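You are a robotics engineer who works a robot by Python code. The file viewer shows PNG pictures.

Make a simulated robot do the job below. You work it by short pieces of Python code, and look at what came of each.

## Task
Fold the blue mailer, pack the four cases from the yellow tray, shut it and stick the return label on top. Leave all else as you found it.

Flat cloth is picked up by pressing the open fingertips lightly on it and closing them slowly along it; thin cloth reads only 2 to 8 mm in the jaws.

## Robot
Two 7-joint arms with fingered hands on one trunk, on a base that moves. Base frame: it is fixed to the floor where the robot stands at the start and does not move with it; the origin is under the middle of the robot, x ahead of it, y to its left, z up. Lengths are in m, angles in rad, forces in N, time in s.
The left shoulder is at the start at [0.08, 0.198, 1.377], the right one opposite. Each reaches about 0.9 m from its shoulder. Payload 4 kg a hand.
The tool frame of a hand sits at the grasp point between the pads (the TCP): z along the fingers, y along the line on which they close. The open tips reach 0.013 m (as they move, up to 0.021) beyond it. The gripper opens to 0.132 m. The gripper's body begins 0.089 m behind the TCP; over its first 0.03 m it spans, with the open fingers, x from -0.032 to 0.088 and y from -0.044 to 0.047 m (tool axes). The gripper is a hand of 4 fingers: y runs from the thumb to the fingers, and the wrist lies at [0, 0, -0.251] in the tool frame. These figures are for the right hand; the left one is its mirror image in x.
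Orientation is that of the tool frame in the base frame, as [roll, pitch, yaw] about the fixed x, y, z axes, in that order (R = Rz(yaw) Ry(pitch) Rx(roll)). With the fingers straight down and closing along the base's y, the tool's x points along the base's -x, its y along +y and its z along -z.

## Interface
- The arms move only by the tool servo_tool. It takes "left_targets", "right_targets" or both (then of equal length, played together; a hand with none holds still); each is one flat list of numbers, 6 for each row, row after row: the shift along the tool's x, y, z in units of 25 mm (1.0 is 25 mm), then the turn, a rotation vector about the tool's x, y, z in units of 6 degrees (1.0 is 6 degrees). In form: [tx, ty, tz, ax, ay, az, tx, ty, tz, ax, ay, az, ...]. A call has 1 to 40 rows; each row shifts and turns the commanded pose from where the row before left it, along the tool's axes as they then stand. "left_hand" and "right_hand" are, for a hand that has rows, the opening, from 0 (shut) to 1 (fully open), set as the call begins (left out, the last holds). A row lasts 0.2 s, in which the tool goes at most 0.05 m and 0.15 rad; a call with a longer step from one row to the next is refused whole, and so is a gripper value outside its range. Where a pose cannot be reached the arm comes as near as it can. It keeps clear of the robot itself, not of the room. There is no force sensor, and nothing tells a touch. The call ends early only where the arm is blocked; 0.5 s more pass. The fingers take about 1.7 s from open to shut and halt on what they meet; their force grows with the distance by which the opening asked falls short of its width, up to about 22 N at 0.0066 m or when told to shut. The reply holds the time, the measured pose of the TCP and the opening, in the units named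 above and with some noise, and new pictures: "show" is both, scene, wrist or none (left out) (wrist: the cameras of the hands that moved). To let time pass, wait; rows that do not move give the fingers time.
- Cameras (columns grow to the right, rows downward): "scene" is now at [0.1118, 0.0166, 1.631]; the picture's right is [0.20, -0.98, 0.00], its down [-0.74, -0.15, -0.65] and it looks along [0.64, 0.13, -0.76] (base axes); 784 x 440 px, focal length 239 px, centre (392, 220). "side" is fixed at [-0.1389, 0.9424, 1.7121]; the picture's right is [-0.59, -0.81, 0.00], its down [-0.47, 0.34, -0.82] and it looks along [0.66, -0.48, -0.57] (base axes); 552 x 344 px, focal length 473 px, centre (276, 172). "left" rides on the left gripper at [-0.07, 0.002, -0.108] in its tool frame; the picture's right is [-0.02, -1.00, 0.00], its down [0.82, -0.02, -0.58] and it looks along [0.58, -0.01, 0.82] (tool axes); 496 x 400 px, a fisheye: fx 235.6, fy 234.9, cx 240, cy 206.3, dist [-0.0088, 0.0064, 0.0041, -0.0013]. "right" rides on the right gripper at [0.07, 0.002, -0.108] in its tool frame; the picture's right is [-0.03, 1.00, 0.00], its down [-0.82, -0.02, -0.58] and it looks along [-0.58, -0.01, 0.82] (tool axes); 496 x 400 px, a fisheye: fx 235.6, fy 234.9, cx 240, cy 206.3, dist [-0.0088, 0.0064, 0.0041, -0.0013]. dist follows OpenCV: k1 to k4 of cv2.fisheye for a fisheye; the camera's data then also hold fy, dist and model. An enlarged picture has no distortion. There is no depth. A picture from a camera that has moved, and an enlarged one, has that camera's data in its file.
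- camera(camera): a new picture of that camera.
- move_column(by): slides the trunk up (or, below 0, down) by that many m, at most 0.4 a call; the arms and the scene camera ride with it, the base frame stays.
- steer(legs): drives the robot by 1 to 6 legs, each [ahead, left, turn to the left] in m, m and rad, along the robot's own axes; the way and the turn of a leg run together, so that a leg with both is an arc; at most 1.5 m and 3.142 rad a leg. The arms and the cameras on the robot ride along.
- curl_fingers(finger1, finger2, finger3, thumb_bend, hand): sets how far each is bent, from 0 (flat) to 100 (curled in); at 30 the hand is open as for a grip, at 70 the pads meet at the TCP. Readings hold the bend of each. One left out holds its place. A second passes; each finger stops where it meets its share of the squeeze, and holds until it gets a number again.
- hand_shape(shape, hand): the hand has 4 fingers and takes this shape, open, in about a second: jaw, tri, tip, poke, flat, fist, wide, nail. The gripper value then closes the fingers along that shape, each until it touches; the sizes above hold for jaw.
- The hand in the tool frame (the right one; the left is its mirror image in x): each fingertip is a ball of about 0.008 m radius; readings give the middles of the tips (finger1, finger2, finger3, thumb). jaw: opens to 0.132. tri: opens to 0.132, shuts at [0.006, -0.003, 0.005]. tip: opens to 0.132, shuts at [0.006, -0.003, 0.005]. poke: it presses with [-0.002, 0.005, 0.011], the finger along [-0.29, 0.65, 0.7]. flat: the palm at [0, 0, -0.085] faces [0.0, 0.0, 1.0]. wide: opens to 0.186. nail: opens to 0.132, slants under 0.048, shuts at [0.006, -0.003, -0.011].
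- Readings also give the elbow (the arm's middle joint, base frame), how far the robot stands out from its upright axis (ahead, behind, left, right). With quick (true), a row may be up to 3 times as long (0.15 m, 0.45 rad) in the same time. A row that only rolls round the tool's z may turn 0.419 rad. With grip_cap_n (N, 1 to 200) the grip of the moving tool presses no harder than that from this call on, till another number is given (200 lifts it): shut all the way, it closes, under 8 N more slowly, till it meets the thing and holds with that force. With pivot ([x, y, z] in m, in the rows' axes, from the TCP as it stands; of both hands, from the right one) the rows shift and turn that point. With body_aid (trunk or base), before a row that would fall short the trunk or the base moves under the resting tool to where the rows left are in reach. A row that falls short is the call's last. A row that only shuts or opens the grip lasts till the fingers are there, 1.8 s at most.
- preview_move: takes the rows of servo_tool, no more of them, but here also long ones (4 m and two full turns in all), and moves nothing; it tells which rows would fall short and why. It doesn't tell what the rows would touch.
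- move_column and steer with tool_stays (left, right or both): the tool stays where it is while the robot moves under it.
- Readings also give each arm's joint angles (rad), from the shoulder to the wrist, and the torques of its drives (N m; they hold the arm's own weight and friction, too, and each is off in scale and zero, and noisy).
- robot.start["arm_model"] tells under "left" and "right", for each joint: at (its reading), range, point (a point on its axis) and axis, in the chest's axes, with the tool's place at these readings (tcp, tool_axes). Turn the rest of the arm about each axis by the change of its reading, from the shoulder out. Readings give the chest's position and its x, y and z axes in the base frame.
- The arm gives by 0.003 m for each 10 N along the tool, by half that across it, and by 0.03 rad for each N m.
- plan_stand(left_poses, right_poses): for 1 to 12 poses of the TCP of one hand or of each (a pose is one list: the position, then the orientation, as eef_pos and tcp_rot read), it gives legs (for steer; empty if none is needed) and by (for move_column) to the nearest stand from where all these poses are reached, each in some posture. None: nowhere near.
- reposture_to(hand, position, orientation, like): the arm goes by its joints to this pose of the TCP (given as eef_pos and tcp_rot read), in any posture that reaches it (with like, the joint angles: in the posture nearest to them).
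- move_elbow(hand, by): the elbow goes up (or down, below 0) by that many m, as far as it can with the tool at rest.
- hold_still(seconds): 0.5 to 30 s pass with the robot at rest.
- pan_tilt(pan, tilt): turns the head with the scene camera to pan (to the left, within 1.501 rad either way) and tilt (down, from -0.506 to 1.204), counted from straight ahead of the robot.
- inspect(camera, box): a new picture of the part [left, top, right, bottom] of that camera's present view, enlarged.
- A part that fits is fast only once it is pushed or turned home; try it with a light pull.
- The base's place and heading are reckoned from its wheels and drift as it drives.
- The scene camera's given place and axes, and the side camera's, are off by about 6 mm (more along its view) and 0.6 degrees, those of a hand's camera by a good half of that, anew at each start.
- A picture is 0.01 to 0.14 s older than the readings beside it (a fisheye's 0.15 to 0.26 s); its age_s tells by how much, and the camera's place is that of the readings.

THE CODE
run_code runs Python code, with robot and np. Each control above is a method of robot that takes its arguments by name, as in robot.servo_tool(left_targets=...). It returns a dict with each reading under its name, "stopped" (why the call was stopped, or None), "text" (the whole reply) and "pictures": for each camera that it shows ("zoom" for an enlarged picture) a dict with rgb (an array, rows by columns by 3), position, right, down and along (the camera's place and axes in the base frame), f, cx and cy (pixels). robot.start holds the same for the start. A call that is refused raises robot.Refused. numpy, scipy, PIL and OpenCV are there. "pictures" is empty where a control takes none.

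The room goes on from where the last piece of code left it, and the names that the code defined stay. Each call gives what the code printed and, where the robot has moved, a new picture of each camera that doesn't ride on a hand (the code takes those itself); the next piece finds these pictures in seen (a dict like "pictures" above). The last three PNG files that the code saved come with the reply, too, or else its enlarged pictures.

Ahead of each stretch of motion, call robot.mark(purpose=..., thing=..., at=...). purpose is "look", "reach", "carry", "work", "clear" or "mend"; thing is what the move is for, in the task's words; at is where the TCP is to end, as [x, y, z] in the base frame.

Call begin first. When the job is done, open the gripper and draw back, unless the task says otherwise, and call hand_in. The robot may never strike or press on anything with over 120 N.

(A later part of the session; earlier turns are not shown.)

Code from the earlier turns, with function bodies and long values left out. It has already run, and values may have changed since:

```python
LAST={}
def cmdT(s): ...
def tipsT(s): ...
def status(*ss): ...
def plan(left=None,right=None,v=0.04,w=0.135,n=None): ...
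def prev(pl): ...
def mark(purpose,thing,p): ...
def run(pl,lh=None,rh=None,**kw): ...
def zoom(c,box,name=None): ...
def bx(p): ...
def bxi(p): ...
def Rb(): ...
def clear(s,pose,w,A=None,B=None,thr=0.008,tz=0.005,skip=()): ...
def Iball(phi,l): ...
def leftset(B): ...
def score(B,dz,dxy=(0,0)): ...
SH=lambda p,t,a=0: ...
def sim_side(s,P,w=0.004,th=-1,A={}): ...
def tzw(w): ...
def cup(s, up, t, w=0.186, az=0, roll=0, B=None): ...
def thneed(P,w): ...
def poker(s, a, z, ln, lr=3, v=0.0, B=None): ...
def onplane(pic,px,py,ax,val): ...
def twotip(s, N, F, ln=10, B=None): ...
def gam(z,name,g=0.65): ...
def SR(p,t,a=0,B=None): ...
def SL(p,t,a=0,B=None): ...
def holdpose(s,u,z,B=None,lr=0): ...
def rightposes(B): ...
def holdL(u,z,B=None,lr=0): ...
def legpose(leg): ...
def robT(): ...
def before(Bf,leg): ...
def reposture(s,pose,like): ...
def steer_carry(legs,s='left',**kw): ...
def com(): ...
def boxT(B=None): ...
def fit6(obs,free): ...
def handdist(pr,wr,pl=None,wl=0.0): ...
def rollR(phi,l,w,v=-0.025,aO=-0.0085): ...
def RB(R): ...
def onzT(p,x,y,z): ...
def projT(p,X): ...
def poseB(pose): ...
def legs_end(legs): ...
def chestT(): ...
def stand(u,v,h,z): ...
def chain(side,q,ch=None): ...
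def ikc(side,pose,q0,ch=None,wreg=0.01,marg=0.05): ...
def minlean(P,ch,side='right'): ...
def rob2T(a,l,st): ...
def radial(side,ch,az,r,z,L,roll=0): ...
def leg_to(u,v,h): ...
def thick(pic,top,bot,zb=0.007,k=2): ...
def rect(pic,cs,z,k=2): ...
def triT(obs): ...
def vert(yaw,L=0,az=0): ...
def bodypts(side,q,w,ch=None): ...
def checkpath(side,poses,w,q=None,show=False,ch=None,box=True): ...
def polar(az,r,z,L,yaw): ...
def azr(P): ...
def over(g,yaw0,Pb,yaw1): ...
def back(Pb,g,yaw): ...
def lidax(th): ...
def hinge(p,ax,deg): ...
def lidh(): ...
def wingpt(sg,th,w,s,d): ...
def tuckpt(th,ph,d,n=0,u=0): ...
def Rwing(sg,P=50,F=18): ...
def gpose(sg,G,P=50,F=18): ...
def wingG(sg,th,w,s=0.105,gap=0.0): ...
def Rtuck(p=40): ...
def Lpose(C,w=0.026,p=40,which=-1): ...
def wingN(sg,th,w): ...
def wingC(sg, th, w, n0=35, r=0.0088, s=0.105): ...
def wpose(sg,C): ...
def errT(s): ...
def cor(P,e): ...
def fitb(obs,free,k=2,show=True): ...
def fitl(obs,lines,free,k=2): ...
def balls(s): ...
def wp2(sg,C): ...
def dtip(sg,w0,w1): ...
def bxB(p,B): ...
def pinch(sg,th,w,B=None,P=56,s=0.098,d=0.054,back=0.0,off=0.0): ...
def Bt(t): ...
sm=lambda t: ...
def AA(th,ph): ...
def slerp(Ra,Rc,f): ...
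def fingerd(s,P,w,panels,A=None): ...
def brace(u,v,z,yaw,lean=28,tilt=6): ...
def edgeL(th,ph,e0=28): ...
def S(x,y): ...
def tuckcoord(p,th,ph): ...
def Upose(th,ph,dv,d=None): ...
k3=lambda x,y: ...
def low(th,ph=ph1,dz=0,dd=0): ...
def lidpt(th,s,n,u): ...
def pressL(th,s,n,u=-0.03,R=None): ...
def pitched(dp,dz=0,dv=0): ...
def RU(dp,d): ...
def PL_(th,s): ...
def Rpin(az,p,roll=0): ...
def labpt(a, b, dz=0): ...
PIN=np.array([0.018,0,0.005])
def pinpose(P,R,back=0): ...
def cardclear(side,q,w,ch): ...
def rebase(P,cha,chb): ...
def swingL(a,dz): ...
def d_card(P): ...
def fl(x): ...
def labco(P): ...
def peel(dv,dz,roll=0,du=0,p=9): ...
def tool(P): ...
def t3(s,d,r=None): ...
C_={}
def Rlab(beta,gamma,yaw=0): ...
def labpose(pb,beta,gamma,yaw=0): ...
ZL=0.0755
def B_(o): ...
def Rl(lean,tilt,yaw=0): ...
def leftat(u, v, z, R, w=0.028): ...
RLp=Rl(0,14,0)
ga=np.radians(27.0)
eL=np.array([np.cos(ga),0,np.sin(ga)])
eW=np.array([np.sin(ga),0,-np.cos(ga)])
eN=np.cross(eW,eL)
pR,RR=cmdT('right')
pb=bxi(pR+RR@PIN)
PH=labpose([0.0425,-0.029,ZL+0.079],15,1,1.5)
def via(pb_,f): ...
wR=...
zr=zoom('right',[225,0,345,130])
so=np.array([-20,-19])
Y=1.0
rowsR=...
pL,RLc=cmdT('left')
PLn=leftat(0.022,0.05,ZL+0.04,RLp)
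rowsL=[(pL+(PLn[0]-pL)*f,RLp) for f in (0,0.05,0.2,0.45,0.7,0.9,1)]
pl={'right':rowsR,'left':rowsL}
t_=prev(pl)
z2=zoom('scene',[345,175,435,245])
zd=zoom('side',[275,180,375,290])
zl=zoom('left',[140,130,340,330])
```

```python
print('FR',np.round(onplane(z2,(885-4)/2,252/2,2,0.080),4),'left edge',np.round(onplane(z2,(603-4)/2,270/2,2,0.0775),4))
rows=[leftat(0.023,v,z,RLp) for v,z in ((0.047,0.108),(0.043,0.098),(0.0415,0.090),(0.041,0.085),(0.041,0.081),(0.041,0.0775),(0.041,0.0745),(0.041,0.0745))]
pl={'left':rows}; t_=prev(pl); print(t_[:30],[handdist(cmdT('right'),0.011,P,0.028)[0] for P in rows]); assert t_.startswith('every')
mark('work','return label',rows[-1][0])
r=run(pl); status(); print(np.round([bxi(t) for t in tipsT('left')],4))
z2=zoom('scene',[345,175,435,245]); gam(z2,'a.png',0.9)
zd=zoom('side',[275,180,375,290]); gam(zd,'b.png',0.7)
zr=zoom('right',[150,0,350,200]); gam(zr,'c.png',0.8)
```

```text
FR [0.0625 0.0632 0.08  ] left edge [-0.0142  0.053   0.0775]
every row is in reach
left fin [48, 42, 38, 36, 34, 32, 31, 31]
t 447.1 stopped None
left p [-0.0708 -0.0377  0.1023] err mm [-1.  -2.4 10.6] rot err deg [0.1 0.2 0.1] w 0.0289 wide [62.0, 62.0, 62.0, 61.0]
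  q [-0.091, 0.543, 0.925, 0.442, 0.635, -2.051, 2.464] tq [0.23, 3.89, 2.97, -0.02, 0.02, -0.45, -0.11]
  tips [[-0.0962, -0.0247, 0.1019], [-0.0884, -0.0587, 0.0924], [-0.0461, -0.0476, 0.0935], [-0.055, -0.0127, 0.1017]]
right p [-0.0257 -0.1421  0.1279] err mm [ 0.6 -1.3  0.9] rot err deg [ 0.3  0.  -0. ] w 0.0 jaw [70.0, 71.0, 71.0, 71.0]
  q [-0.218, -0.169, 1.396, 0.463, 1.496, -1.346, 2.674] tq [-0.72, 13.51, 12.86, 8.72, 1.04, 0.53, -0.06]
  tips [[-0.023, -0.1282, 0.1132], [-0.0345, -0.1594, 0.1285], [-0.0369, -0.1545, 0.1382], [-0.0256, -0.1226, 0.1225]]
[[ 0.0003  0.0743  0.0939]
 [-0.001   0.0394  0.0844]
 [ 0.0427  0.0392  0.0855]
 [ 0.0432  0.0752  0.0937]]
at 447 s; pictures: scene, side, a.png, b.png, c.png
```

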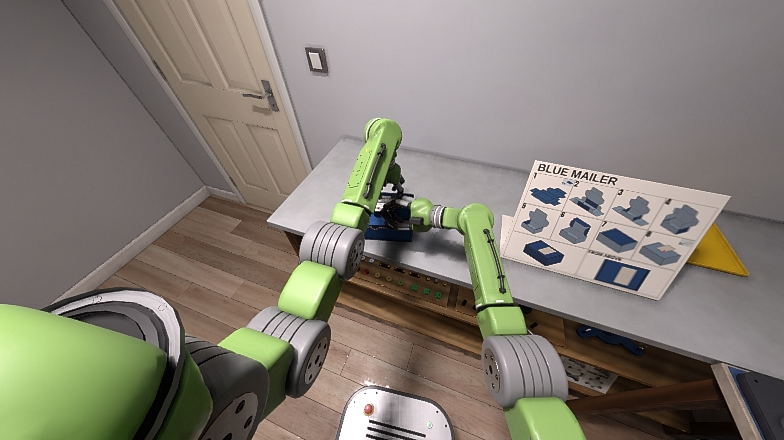

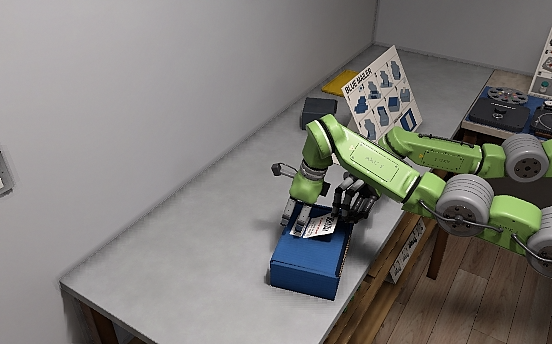

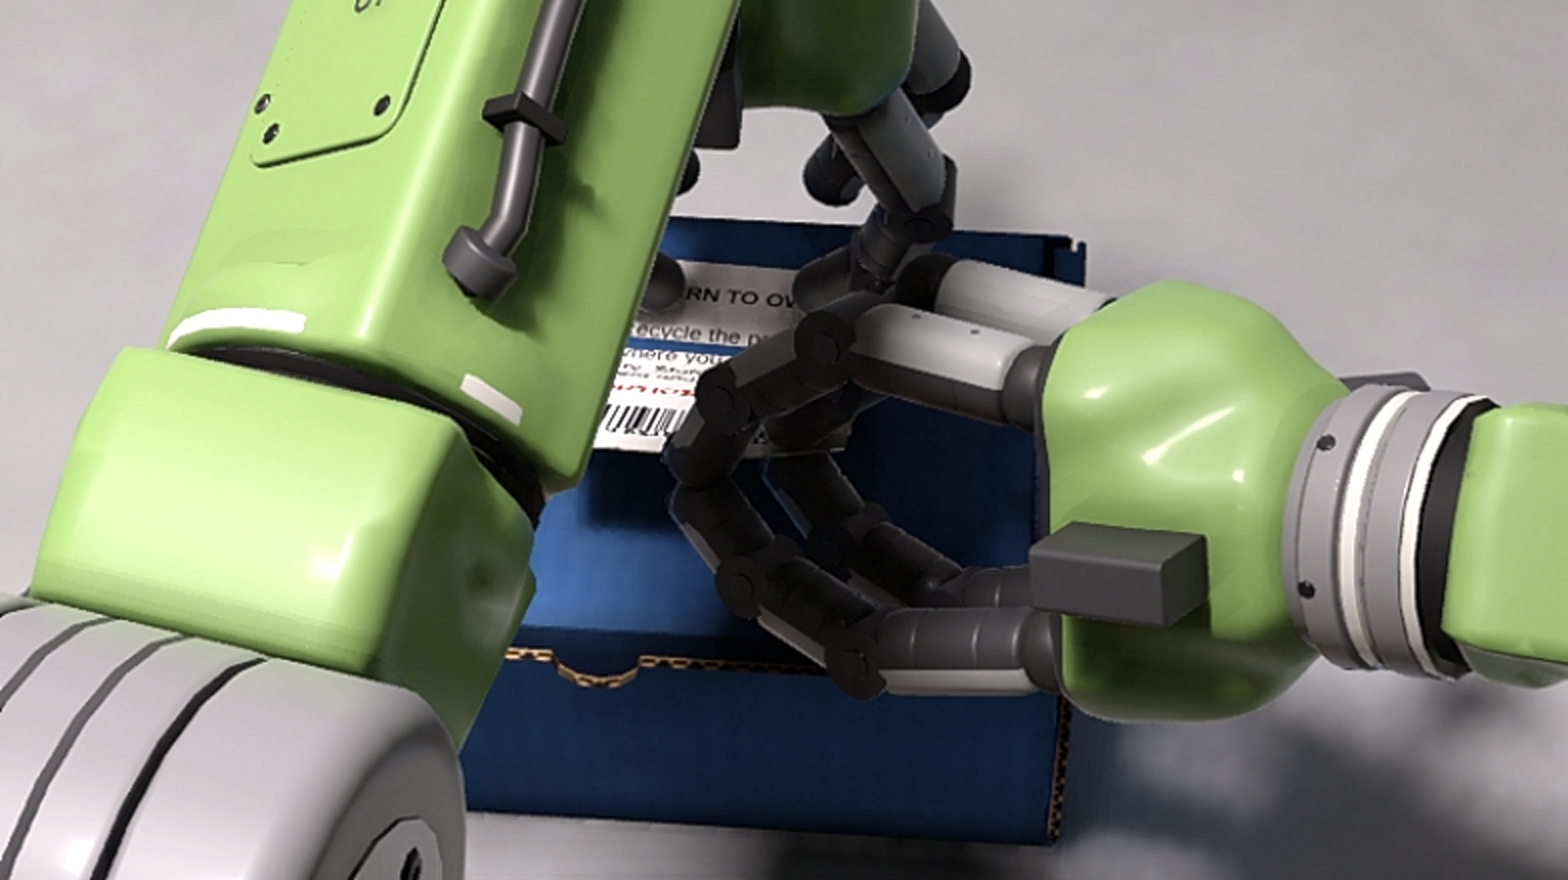

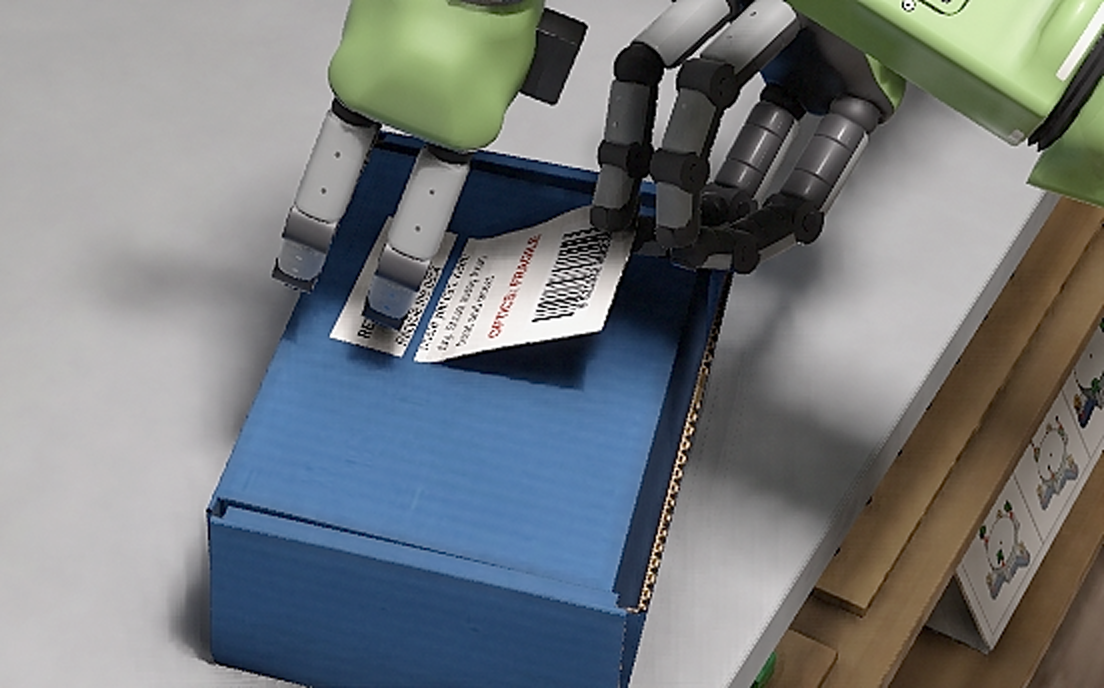

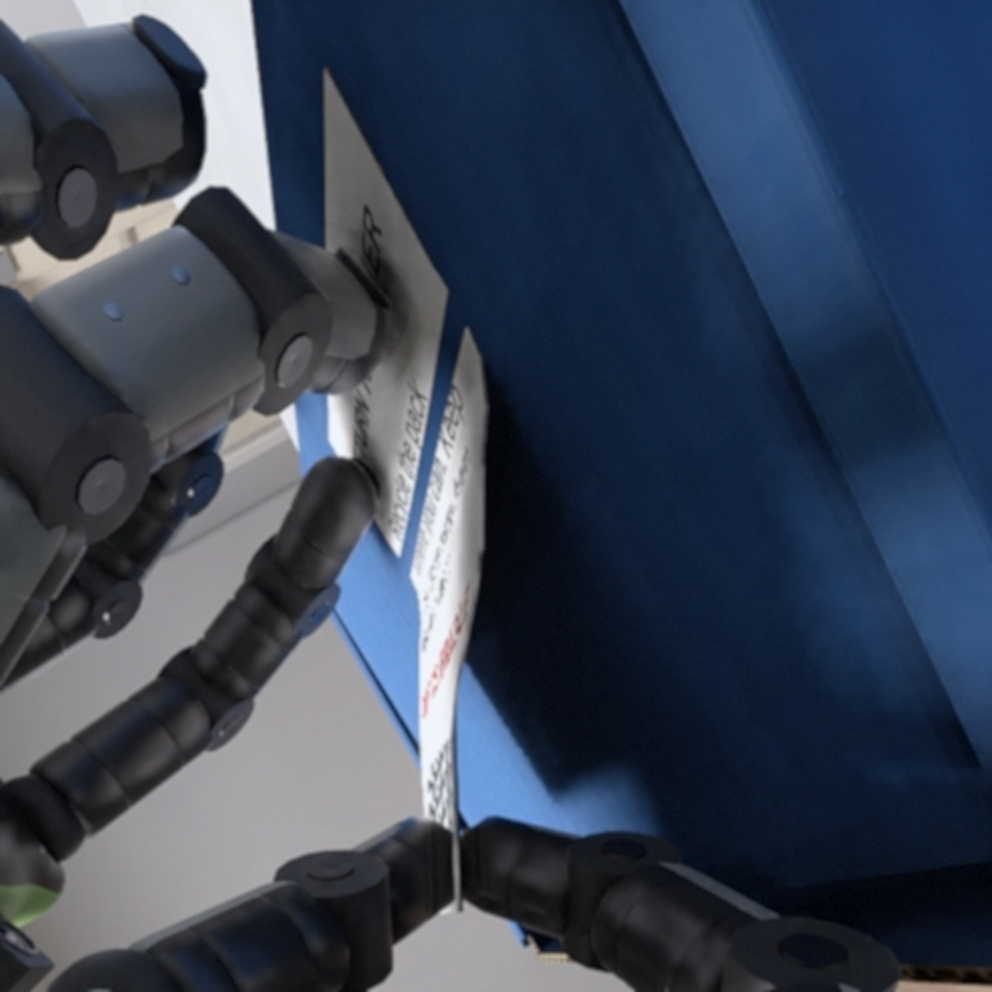

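```python
pR,RR=cmdT('right'); dd=Rb()@np.array([0.0,-0.95,0.3])
t0=LAST['time']
mark('clear','return label',pR+0.03*dd)
r=run({'right':[(pR,RR)]*2},rh=0.09); print(LAST['time']-t0,LAST['right_grip_width'],LAST['right_bend'])
zr0=zoom('right',[170,40,330,200]); gam(zr0,'a.png',0.8)
if LAST['right_grip_width']>0.008:
    rows=[(pR+s*dd,RR) for s in (0.002,0.005,0.008,0.011,0.014)]
    print([clear('right',P,0.012,thr=0.006) for P in rows])
    r=run({'right':rows}); status(); print(np.round([bxi(t) for t in tipsT('right')],4))
zd=zoom('side',[275,180,375,290]); gam(zd,'b.png',0.7)
zr=zoom('right',[150,0,350,200]); gam(zr,'c.png',0.8)
```

```text
2.3999999999999773 0.0123 [64.0, 67.0, 67.0, 67.0]
[{}, {}, {}, {}, {}]
t 451.2 stopped None
left p [-0.0704 -0.0378  0.1025] err mm [-0.5 -2.6 10.8] rot err deg [ 0.1  0.1 -0. ] w 0.0286 wide [62.0, 61.0, 62.0, 61.0]
  q [-0.091, 0.55, 0.92, 0.438, 0.635, -2.049, 2.463] tq [0.91, 4.25, 3.82, 1.28, -0.33, -0.27, -0.1]
  tips [[-0.0957, -0.0249, 0.102], [-0.0879, -0.0589, 0.0926], [-0.0456, -0.0478, 0.0937], [-0.0545, -0.0129, 0.1019]]
right p [-0.0229 -0.1545  0.1315] err mm [-0.1 -0.8  0.3] rot err deg [ 0.3  0.  -0.2] w 0.0125 jaw [65.0, 67.0, 67.0, 67.0]
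  q [-0.223, -0.244, 1.449, 0.499, 1.487, -1.349, 2.691] tq [-0.13, 12.54, 12.33, 8.32, 0.89, 0.57, 0.03]
  tips [[-0.0182, -0.1454, 0.1083], [-0.0289, -0.1754, 0.1239], [-0.0358, -0.1637, 0.1478], [-0.026, -0.1318, 0.1333]]
[[ 0.0445 -0.0625  0.1003]
 [ 0.0263 -0.0887  0.1159]
 [ 0.0227 -0.0757  0.1398]
 [ 0.0404 -0.0473  0.1253]]
at 451 s; pictures: scene, side, a.png, b.png, c.png
```

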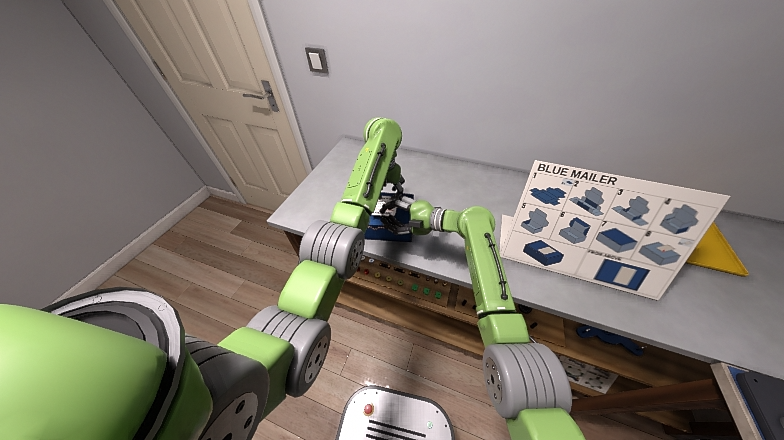

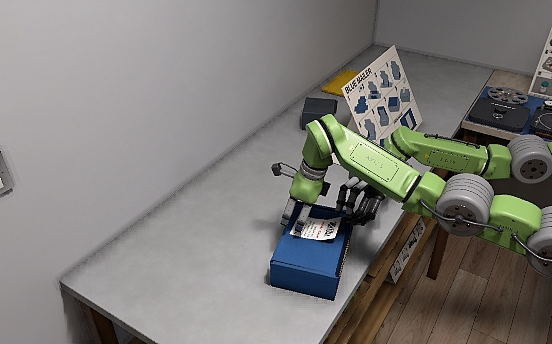

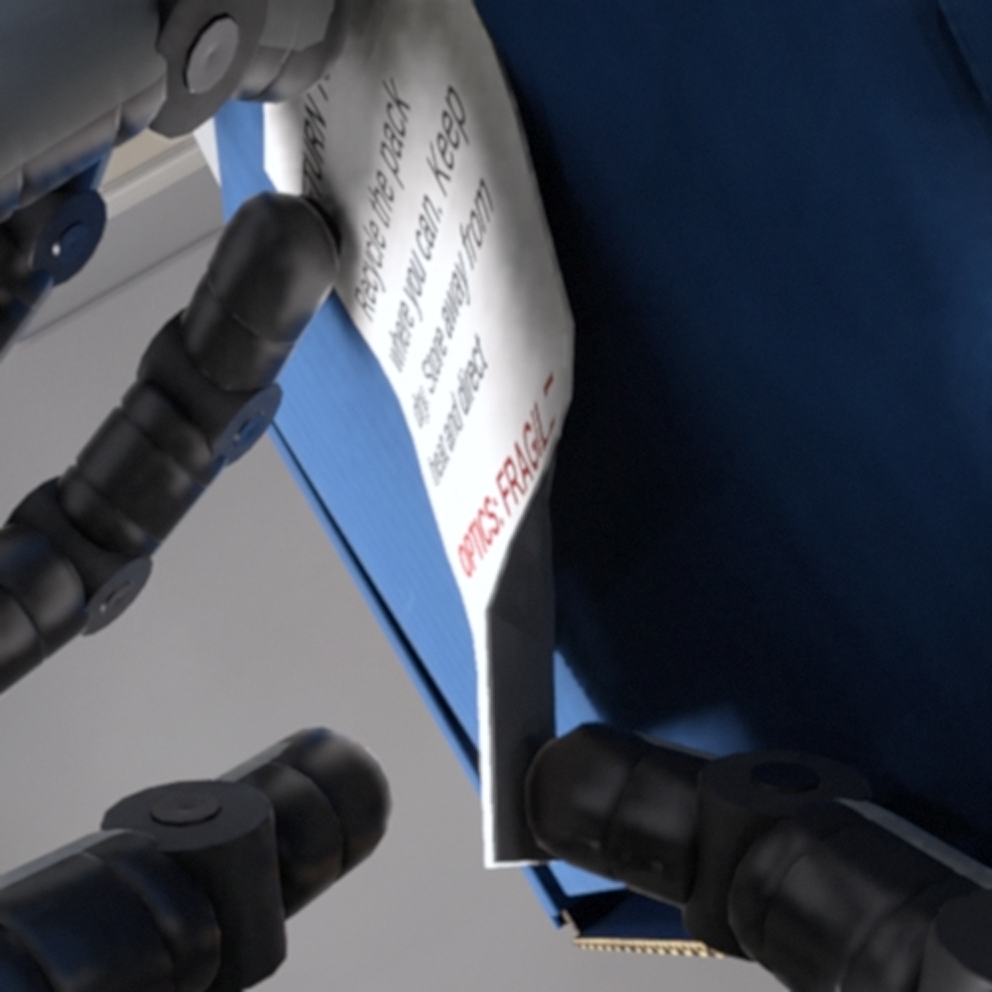

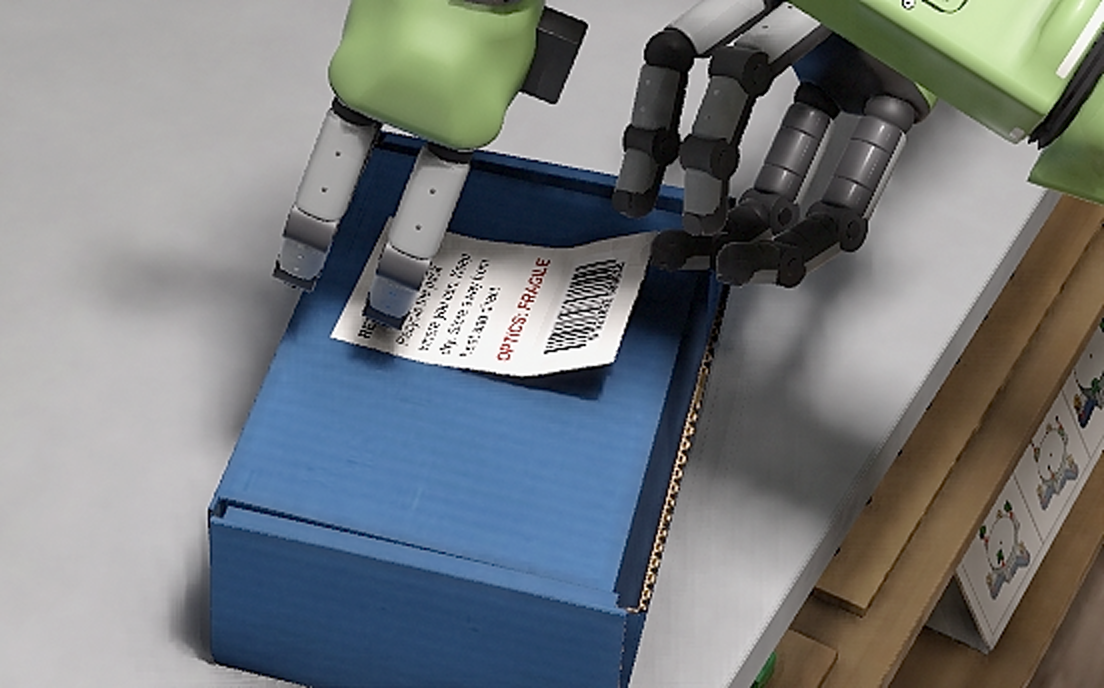

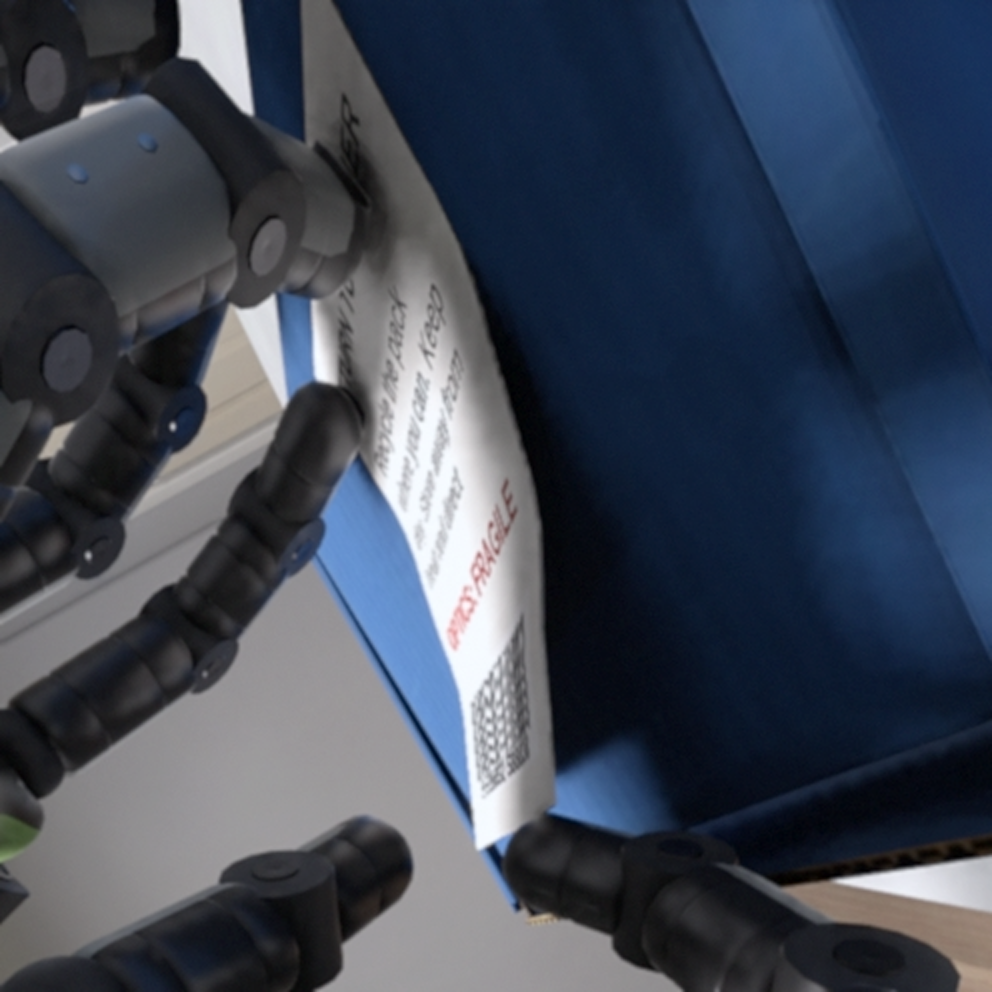

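```python
import inspect as _i
status()
z1=zoom('side',[275,180,375,290],'a_side.png')
z2=zoom('right',[150,0,350,200],'a_right.png')
z3=zoom('left',[140,130,340,330],'a_left.png')
```

```text
t 451.2 stopped None
left p [-0.0704 -0.0378  0.1025] err mm [-0.5 -2.6 10.8] rot err deg [ 0.1  0.1 -0. ] w 0.0286 wide [62.0, 61.0, 62.0, 61.0]
  q [-0.091, 0.55, 0.92, 0.438, 0.635, -2.049, 2.463] tq [0.91, 4.25, 3.82, 1.28, -0.33, -0.27, -0.1]
  tips [[-0.0957, -0.0249, 0.102], [-0.0879, -0.0589, 0.0926], [-0.0456, -0.0478, 0.0937], [-0.0545, -0.0129, 0.1019]]
right p [-0.0229 -0.1545  0.1315] err mm [-0.1 -0.8  0.3] rot err deg [ 0.3  0.  -0.2] w 0.0125 jaw [65.0, 67.0, 67.0, 67.0]
  q [-0.223, -0.244, 1.449, 0.499, 1.487, -1.349, 2.691] tq [-0.13, 12.54, 12.33, 8.32, 0.89, 0.57, 0.03]
  tips [[-0.0182, -0.1454, 0.1083], [-0.0289, -0.1754, 0.1239], [-0.0358, -0.1637, 0.1478], [-0.026, -0.1318, 0.1333]]
at 451 s; pictures: a_side.png, a_right.png, a_left.png
```

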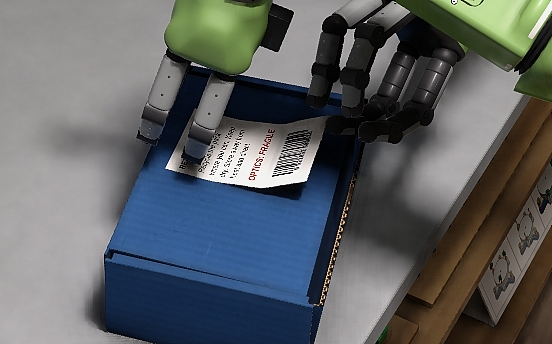

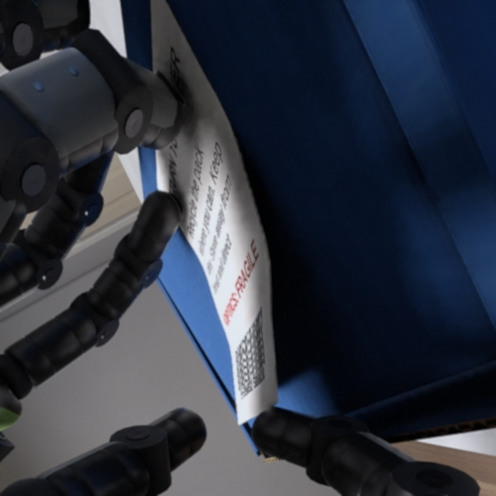

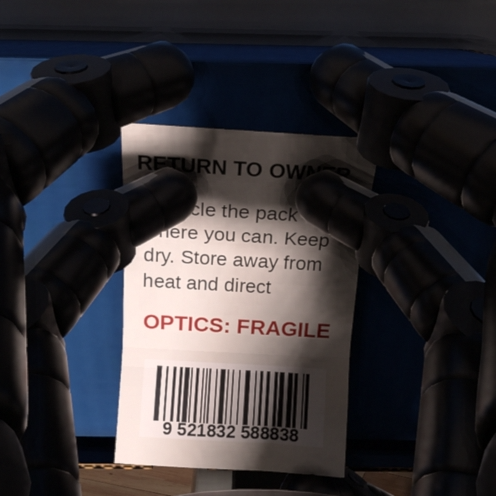

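```python
dd=Rb()@np.array([0,-0.95,0.3]); dd/=np.linalg.norm(dd)
pR,RR=cmdT('right')
print(pR, bxi(pR), dd)
pl=plan(right=[(pR+0.02*dd,RR)],v=0.005)
print(type(pl), {k:len(v) for k,v in pl.items()})
print(prev(pl))
print([np.round(bxi(t),4) for t in tipsT('right')])
print([np.round(bxi(t),4) for t in tipsT('left')])
```

```text
[-0.0228 -0.1536  0.1312] [ 0.0378 -0.0692  0.1232] [ 0.2467 -0.9211  0.3011]
<class 'dict'> {'right': 6}
every row is in reach
right fingertips at the last pose, as now bent (base frame): [[0.458, 0.293, 0.97], [0.426, 0.292, 0.986], [0.434, 0.303, 1.009], [0.469, 0.305, 0.995]]
[array([ 0.0445, -0.0625,  0.1003]), array([ 0.0263, -0.0887,  0.1159]), array([ 0.0227, -0.0757,  0.1398]), array([ 0.0404, -0.0473,  0.1253])]
[array([0.0008, 0.074 , 0.094 ]), array([-0.0006,  0.0391,  0.0846]), array([0.0431, 0.0388, 0.0857]), array([0.0437, 0.0748, 0.0939])]
at 451 s; pictures: scene, side
```

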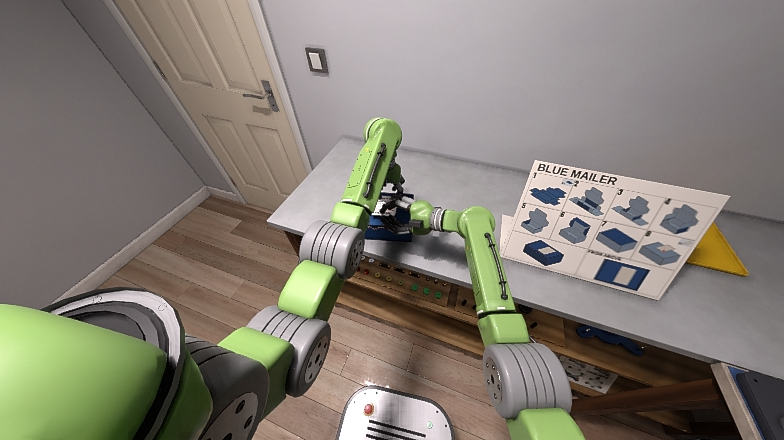

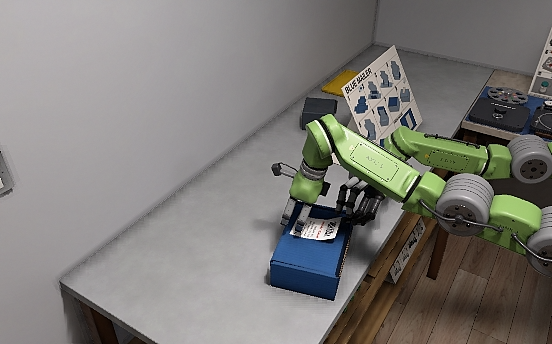

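```python
mark('clear','return label',pR+0.02*dd)
run(pl)
status()
z1=zoom('side',[275,180,375,290],'a_side.png')
z2=zoom('right',[150,0,350,200],'a_right.png')
z3=zoom('left',[140,130,340,330],'a_left.png')
```

```text
t 452.9 stopped None
left p [-0.0714 -0.0386  0.1019] err mm [-1.6 -3.3 10.2] rot err deg [ 0.1  0.1 -0. ] w 0.0279 wide [62.0, 62.0, 62.0, 61.0]
  q [-0.089, 0.55, 0.92, 0.436, 0.637, -2.051, 2.463] tq [0.26, 4.52, 2.96, 0.89, -0.17, -0.13, -0.13]
  tips [[-0.0967, -0.0256, 0.1014], [-0.089, -0.0596, 0.092], [-0.0467, -0.0486, 0.0931], [-0.0555, -0.0137, 0.1013]]
right p [-0.0183 -0.1714  0.1384] err mm [-0.4  0.6  1.1] rot err deg [ 0.3  0.  -0.2] w 0.0121 jaw [66.0, 67.0, 67.0, 67.0]
  q [-0.229, -0.349, 1.522, 0.553, 1.48, -1.356, 2.719] tq [-0.41, 11.66, 12.15, 8.32, 0.89, 0.57, -0.06]
  tips [[-0.0144, -0.1608, 0.1184], [-0.0243, -0.1924, 0.1308], [-0.0312, -0.1807, 0.1547], [-0.0214, -0.1487, 0.1402]]
at 453 s; pictures: scene, side, a_side.png, a_right.png, a_left.png
```

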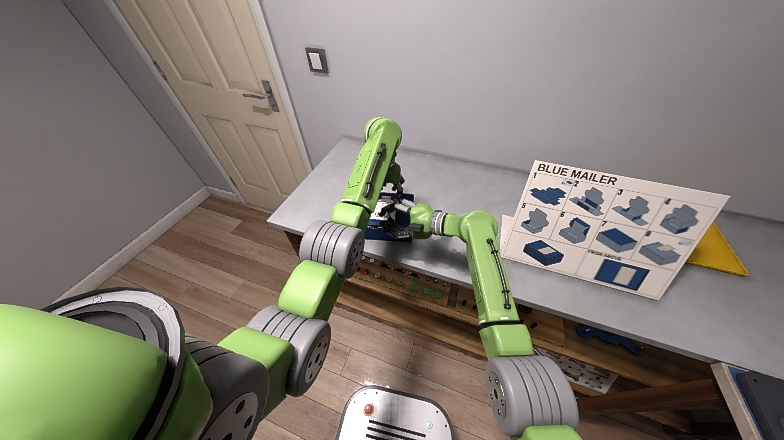

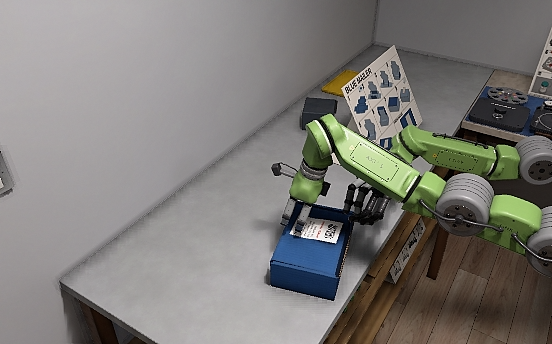

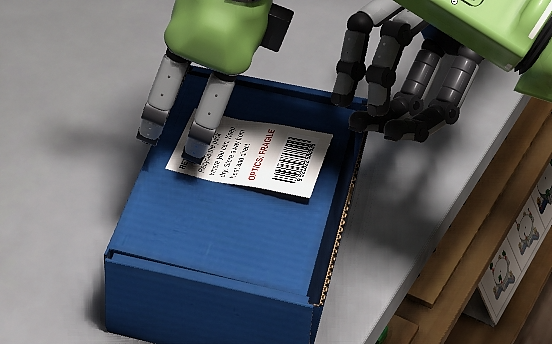

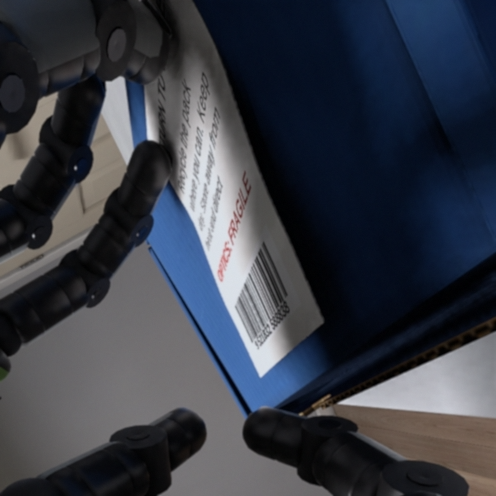

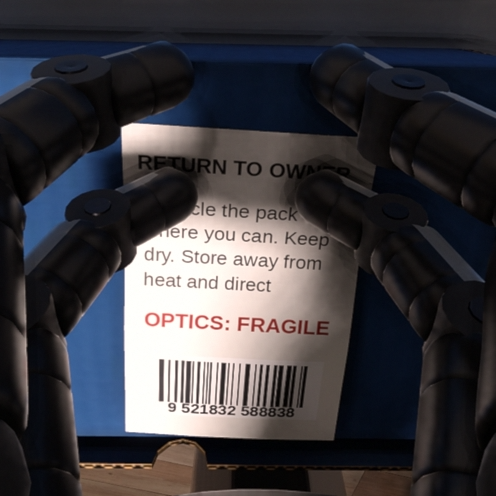

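```python
for nm,(x,y) in dict(farL=(121,126),farR=(376,135),nearL=(125,432),nearR=(334,440)).items():
    print(nm,'left cam',np.round(onplane(z3,x,y,2,0.0765),4))
for nm,(x,y) in dict(nearL=(310,198),nearR=(333,134),farL=(165,168)).items():
    print(nm,'side cam',np.round(onplane(z1,x,y,2,0.0765),4))
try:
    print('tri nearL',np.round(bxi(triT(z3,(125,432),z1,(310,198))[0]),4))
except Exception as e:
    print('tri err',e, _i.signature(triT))
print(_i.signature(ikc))
pR,RR=cmdT('right')
print('wrist',pR+RR@np.array([0,0,-0.251]))
print(np.round(RR,2))
RLp=Rl(0,14,0)
for v in (0.005,-0.034):
    pl=plan(left=[leftat(0.023,0.041,0.095,RLp),leftat(0.023,v,0.095,RLp),leftat(0.023,v,0.0755,RLp)],v=0.02)
    print(v,prev(pl))
```

```text
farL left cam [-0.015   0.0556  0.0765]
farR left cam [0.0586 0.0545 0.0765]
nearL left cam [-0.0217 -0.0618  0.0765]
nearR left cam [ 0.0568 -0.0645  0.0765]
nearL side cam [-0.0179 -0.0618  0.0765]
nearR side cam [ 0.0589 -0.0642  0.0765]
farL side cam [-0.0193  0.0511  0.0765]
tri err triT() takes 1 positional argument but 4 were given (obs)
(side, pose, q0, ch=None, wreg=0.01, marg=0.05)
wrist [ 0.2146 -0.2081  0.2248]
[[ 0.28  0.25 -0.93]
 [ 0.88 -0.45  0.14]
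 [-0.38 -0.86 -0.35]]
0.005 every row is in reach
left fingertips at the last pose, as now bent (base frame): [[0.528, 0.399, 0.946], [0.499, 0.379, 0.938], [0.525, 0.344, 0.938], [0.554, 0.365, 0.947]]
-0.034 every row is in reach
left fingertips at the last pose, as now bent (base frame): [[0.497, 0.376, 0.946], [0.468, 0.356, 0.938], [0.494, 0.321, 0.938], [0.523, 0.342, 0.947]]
at 453 s; pictures: scene, side
```

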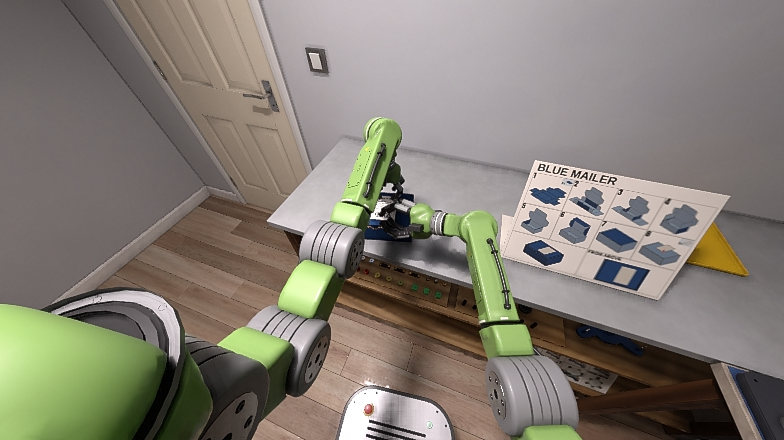

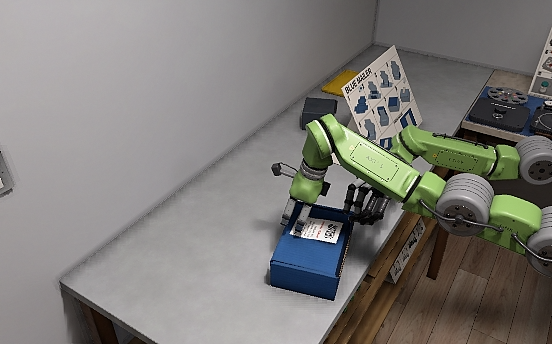

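```python
r=robot.preview_move(right_targets=[0]*6)
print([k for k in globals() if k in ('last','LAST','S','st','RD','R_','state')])
pR,RR=cmdT('right')
q0=np.array([-0.229, -0.349, 1.522, 0.553, 1.48, -1.356, 2.719])
for tgt in ([0.06,-0.18,0.17],[0.10,-0.19,0.20],[0.12,-0.2,0.22],[0.12,-0.18,0.25],[0.15,-0.2,0.25]):
    res=ikc('right',(np.array(tgt),RR),q0)
    print(tgt,res if not isinstance(res,tuple) else [np.round(x,3) for x in res])
    pl=plan(right=[(np.array(tgt),RR)],v=0.02)
    print('   ',prev(pl).split('\n')[0])
```

```text
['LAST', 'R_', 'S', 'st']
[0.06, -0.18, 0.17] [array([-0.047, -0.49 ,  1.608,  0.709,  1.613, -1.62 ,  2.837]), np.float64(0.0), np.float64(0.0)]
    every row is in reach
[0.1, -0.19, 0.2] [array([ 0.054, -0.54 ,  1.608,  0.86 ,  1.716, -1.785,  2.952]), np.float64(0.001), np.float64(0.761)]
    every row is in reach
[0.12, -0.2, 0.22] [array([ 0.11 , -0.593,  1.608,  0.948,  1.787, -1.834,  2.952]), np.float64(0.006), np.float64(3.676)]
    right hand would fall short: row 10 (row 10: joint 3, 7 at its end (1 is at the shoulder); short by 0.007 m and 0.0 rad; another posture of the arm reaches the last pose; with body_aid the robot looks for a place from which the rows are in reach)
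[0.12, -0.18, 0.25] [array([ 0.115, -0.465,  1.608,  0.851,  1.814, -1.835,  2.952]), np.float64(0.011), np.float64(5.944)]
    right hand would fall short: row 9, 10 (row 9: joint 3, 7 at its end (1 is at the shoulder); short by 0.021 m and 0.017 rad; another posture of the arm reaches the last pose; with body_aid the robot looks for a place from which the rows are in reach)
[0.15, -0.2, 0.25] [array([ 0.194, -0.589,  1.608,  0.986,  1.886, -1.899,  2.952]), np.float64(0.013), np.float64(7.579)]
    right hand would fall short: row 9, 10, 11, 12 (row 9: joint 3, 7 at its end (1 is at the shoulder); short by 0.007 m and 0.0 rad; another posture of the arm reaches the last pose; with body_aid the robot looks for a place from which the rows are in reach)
at 453 s; pictures: scene, side
```

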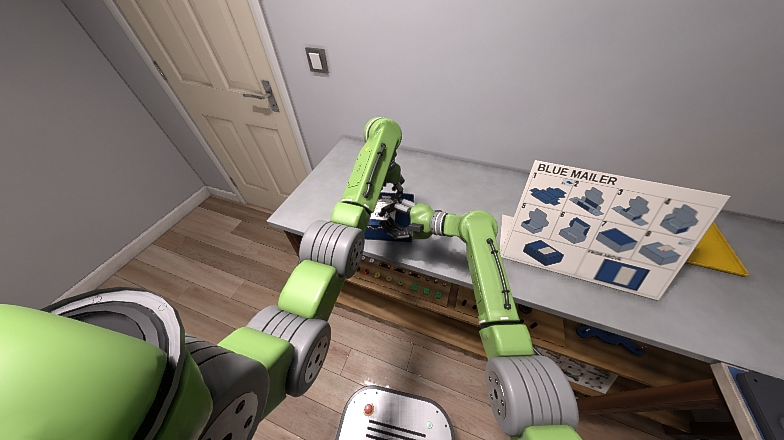

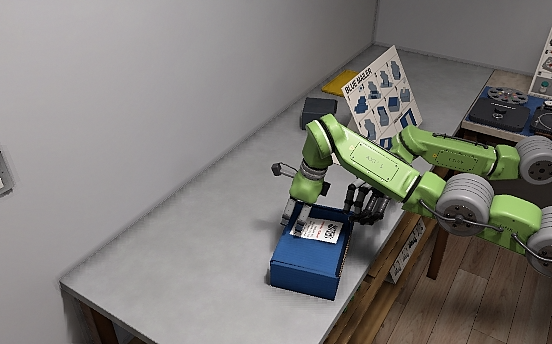

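```python
from scipy.spatial.transform import Rotation as Rot_
def rz_(d): return Rot_.from_euler('z',d,degrees=True).as_matrix()
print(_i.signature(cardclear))
print([j['range'] for j in robot.start['arm_model']['right']['joints']] if 'joints' in robot.start['arm_model']['right'] else robot.start['arm_model']['right'].keys())
for yaw in (0,-15,-30):
  for roll in (0,-20,20):
    for tgt in ([0.12,-0.16,0.20],[0.16,-0.15,0.20]):
        Rn=rz_(yaw)@RR@rz_(roll)
        q,ep,er=ikc('right',(np.array(tgt),Rn),q0)
        print(yaw,roll,tgt,np.round(q,2),round(float(ep),3),round(float(er),1),'wrist',np.round(np.array(tgt)+Rn@[0,0,-0.251],3))
```

```text
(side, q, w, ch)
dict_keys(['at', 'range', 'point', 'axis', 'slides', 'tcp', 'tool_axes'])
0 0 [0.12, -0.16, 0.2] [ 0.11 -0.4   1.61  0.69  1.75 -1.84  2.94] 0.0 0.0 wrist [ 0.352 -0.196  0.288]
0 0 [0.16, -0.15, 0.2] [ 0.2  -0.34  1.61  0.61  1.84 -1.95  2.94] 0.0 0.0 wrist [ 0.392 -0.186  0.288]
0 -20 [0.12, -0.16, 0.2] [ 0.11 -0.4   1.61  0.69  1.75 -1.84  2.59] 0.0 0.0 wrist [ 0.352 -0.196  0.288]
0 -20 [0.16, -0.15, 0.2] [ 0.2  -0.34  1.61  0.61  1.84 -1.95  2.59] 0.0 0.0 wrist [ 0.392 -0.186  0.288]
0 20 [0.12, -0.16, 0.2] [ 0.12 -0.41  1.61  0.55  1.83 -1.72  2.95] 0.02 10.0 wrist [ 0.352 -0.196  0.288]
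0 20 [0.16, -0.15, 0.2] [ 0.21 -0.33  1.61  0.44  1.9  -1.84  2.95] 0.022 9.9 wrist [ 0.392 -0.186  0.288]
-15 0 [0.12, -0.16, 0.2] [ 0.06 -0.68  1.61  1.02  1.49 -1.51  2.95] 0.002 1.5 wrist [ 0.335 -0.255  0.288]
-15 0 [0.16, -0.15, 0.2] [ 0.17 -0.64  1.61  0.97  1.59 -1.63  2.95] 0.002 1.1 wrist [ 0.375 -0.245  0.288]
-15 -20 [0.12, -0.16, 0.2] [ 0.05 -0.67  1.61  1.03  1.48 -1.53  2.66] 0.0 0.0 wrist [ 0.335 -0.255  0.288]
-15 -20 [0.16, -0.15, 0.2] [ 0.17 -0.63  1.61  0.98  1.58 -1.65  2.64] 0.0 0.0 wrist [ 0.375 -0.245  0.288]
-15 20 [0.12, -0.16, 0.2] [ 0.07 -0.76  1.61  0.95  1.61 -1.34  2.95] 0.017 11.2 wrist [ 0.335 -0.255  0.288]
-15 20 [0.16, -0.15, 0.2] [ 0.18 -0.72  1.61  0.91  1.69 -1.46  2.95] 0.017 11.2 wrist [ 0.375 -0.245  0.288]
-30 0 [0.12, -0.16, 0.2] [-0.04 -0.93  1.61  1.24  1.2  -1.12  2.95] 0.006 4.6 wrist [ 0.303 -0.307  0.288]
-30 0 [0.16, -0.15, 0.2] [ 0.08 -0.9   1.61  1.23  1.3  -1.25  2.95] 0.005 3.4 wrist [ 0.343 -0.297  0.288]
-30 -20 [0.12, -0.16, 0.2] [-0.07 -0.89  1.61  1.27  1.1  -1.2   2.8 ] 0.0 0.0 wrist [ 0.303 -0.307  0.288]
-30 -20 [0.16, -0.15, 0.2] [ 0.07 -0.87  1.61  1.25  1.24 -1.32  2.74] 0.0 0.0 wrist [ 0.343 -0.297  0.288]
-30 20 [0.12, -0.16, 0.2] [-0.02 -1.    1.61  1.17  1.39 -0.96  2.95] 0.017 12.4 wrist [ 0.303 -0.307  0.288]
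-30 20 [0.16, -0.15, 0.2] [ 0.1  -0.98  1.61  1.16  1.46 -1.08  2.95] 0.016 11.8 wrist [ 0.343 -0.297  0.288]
at 453 s; pictures: none, as the robot has not moved
```

```python
pR,RR=cmdT('right')
pE=np.array([0.13,-0.16,0.21]); RE=rz_(-6)@RR@rz_(-25)
N=13
ss=[0.07,0.18,0.31,0.45,0.59,0.72,0.84,0.93,0.985,1,1,1,1]
rightl=[]
for s in ss:
    p=pR+(pE-pR)*s+np.array([0,-0.012,0.012])*np.sin(np.pi*s)
    rightl.append((p,slerp(RR,RE,s)))
U0=0.0215
lp=[(0.023,0.041,0.083),(0.023,0.039,0.093),(0.0225,0.028,0.100),(0.022,0.013,0.101),(U0,0.003,0.097),(U0,0.001,0.090),(U0,0.001,0.085),(U0,0.001,0.081),(U0,0.001,0.078),(U0,0.001,0.0755),(U0,0.001,0.0745),(U0,0.001,0.0745),(U0,0.001,0.0745)]
leftl=[leftat(*a,RLp) for a in lp]
pl={'left':leftl,'right':rightl}
print(prev(pl))
for i in range(N):
    w=min(0.132,0.012+0.132/1.7*0.2*(i+2))
    print(i,round(w,3),handdist(rightl[i],w,leftl[i],0.028),clear('right',rightl[i],w))
q=q0
for i in (3,6,9):
    q,ep,er=ikc('right',rightl[i],q); print(np.round(q,2),ep,er)
```

```text
every row is in reach
left fingertips at the last pose, as now bent (base frame): [[0.524, 0.398, 0.945], [0.495, 0.378, 0.937], [0.521, 0.343, 0.936], [0.55, 0.364, 0.946]]
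right fingertips at the last pose, as now bent (base frame): [[0.532, 0.163, 1.05], [0.496, 0.158, 1.05], [0.494, 0.168, 1.075], [0.531, 0.172, 1.076]]
0 0.043 (43, 'cam-f2', 'block') {}
1 0.059 (49, 'cam-f2', 'block') {}
2 0.074 (48, 'cam-tip', 'block') {}
3 0.09 (46, 'cam-tip', 'body') {}
4 0.105 (54, 'cam-tip', 'body') {}
5 0.121 (73, 'cam-tip', 'body') {}
6 0.132 (77, 'far-tip', 'wrist') {}
7 0.132 (84, 'far-tip', 'wrist') {}
8 0.132 (89, 'far-tip', 'wrist') {}
9 0.132 (89, 'far-tip', 'wrist') {}
10 0.132 (89, 'far-tip', 'wrist') {}
11 0.132 (89, 'far-tip', 'wrist') {}
12 0.132 (89, 'far-tip', 'wrist') {}
[-0.09 -0.51  1.61  0.78  1.54 -1.55  2.7 ] 2.606561977598977e-06 0.00020942941952803486
[ 0.06 -0.52  1.61  0.86  1.64 -1.71  2.62] 1.2227520605145362e-06 0.00031497276761343175
[ 0.12 -0.5   1.6   0.86  1.68 -1.77  2.57] 4.449809317389823e-07 0.00024023249712275797
at 453 s; pictures: scene, side
```

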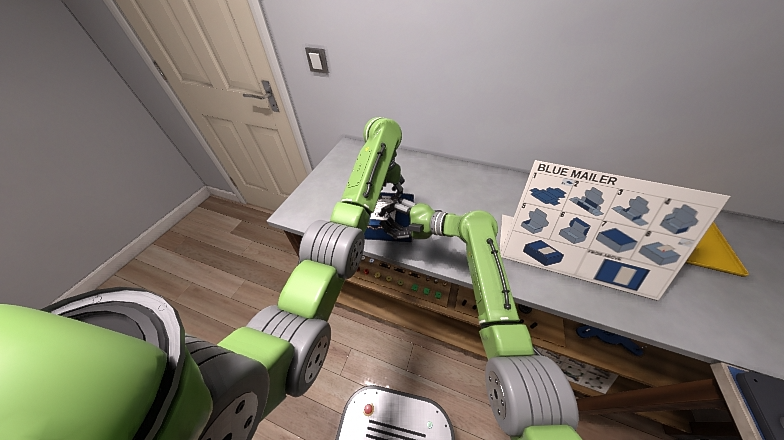

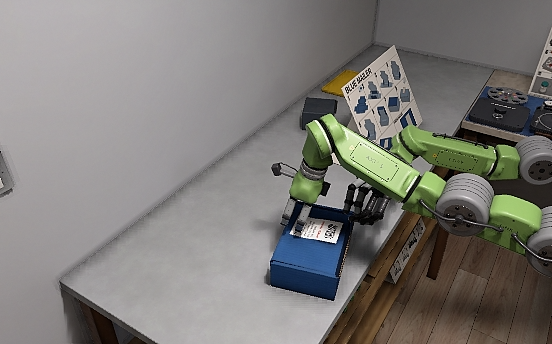

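```python
mark('work','return label',leftl[-1][0])
run(pl,rh=1.0)
status()
print([np.round(bxi(t),4) for t in tipsT('left')])
z1=zoom('side',[265,180,375,305],'a_side.png')
z2=zoom('right',[130,60,330,260],'a_right.png')
z3=zoom('left',[140,130,340,330],'a_left.png')
```

```text
t 455.7 stopped None
left p [-0.0615 -0.0759  0.1001] err mm [-0.5 -1.6  8.4] rot err deg [0.1 0.1 0. ] w 0.0289 wide [62.0, 62.0, 62.0, 61.0]
  q [-0.105, 0.318, 1.14, 0.506, 0.679, -2.136, 2.52] tq [0.38, 3.76, 3.39, 0.83, 0.2, -0.25, -0.05]
  tips [[-0.0868, -0.063, 0.0997], [-0.0791, -0.0969, 0.0902], [-0.0363, -0.0855, 0.0905], [-0.0456, -0.051, 0.0995]]
right p [ 0.1299 -0.16    0.209 ] err mm [-0.1 -0.  -1. ] rot err deg [-0.3  0.3 -0.2] w 0.1306 jaw [30.0, 30.0, 30.0, 31.0]
  q [0.12, -0.543, 1.676, 0.805, 1.681, -1.752, 2.538] tq [-0.53, 9.87, 11.97, 7.97, 0.85, 0.83, -0.01]
  tips [[0.155, -0.1473, 0.1376], [0.1462, -0.1806, 0.1371], [0.0957, -0.1708, 0.2764], [0.1054, -0.135, 0.2773]]
[array([-0.0006,  0.0349,  0.0917]), array([-0.0019,  0.0001,  0.0822]), array([0.0424, 0.0001, 0.0825]), array([0.0423, 0.0357, 0.0915])]
at 456 s; pictures: scene, side, a_side.png, a_right.png, a_left.png
```

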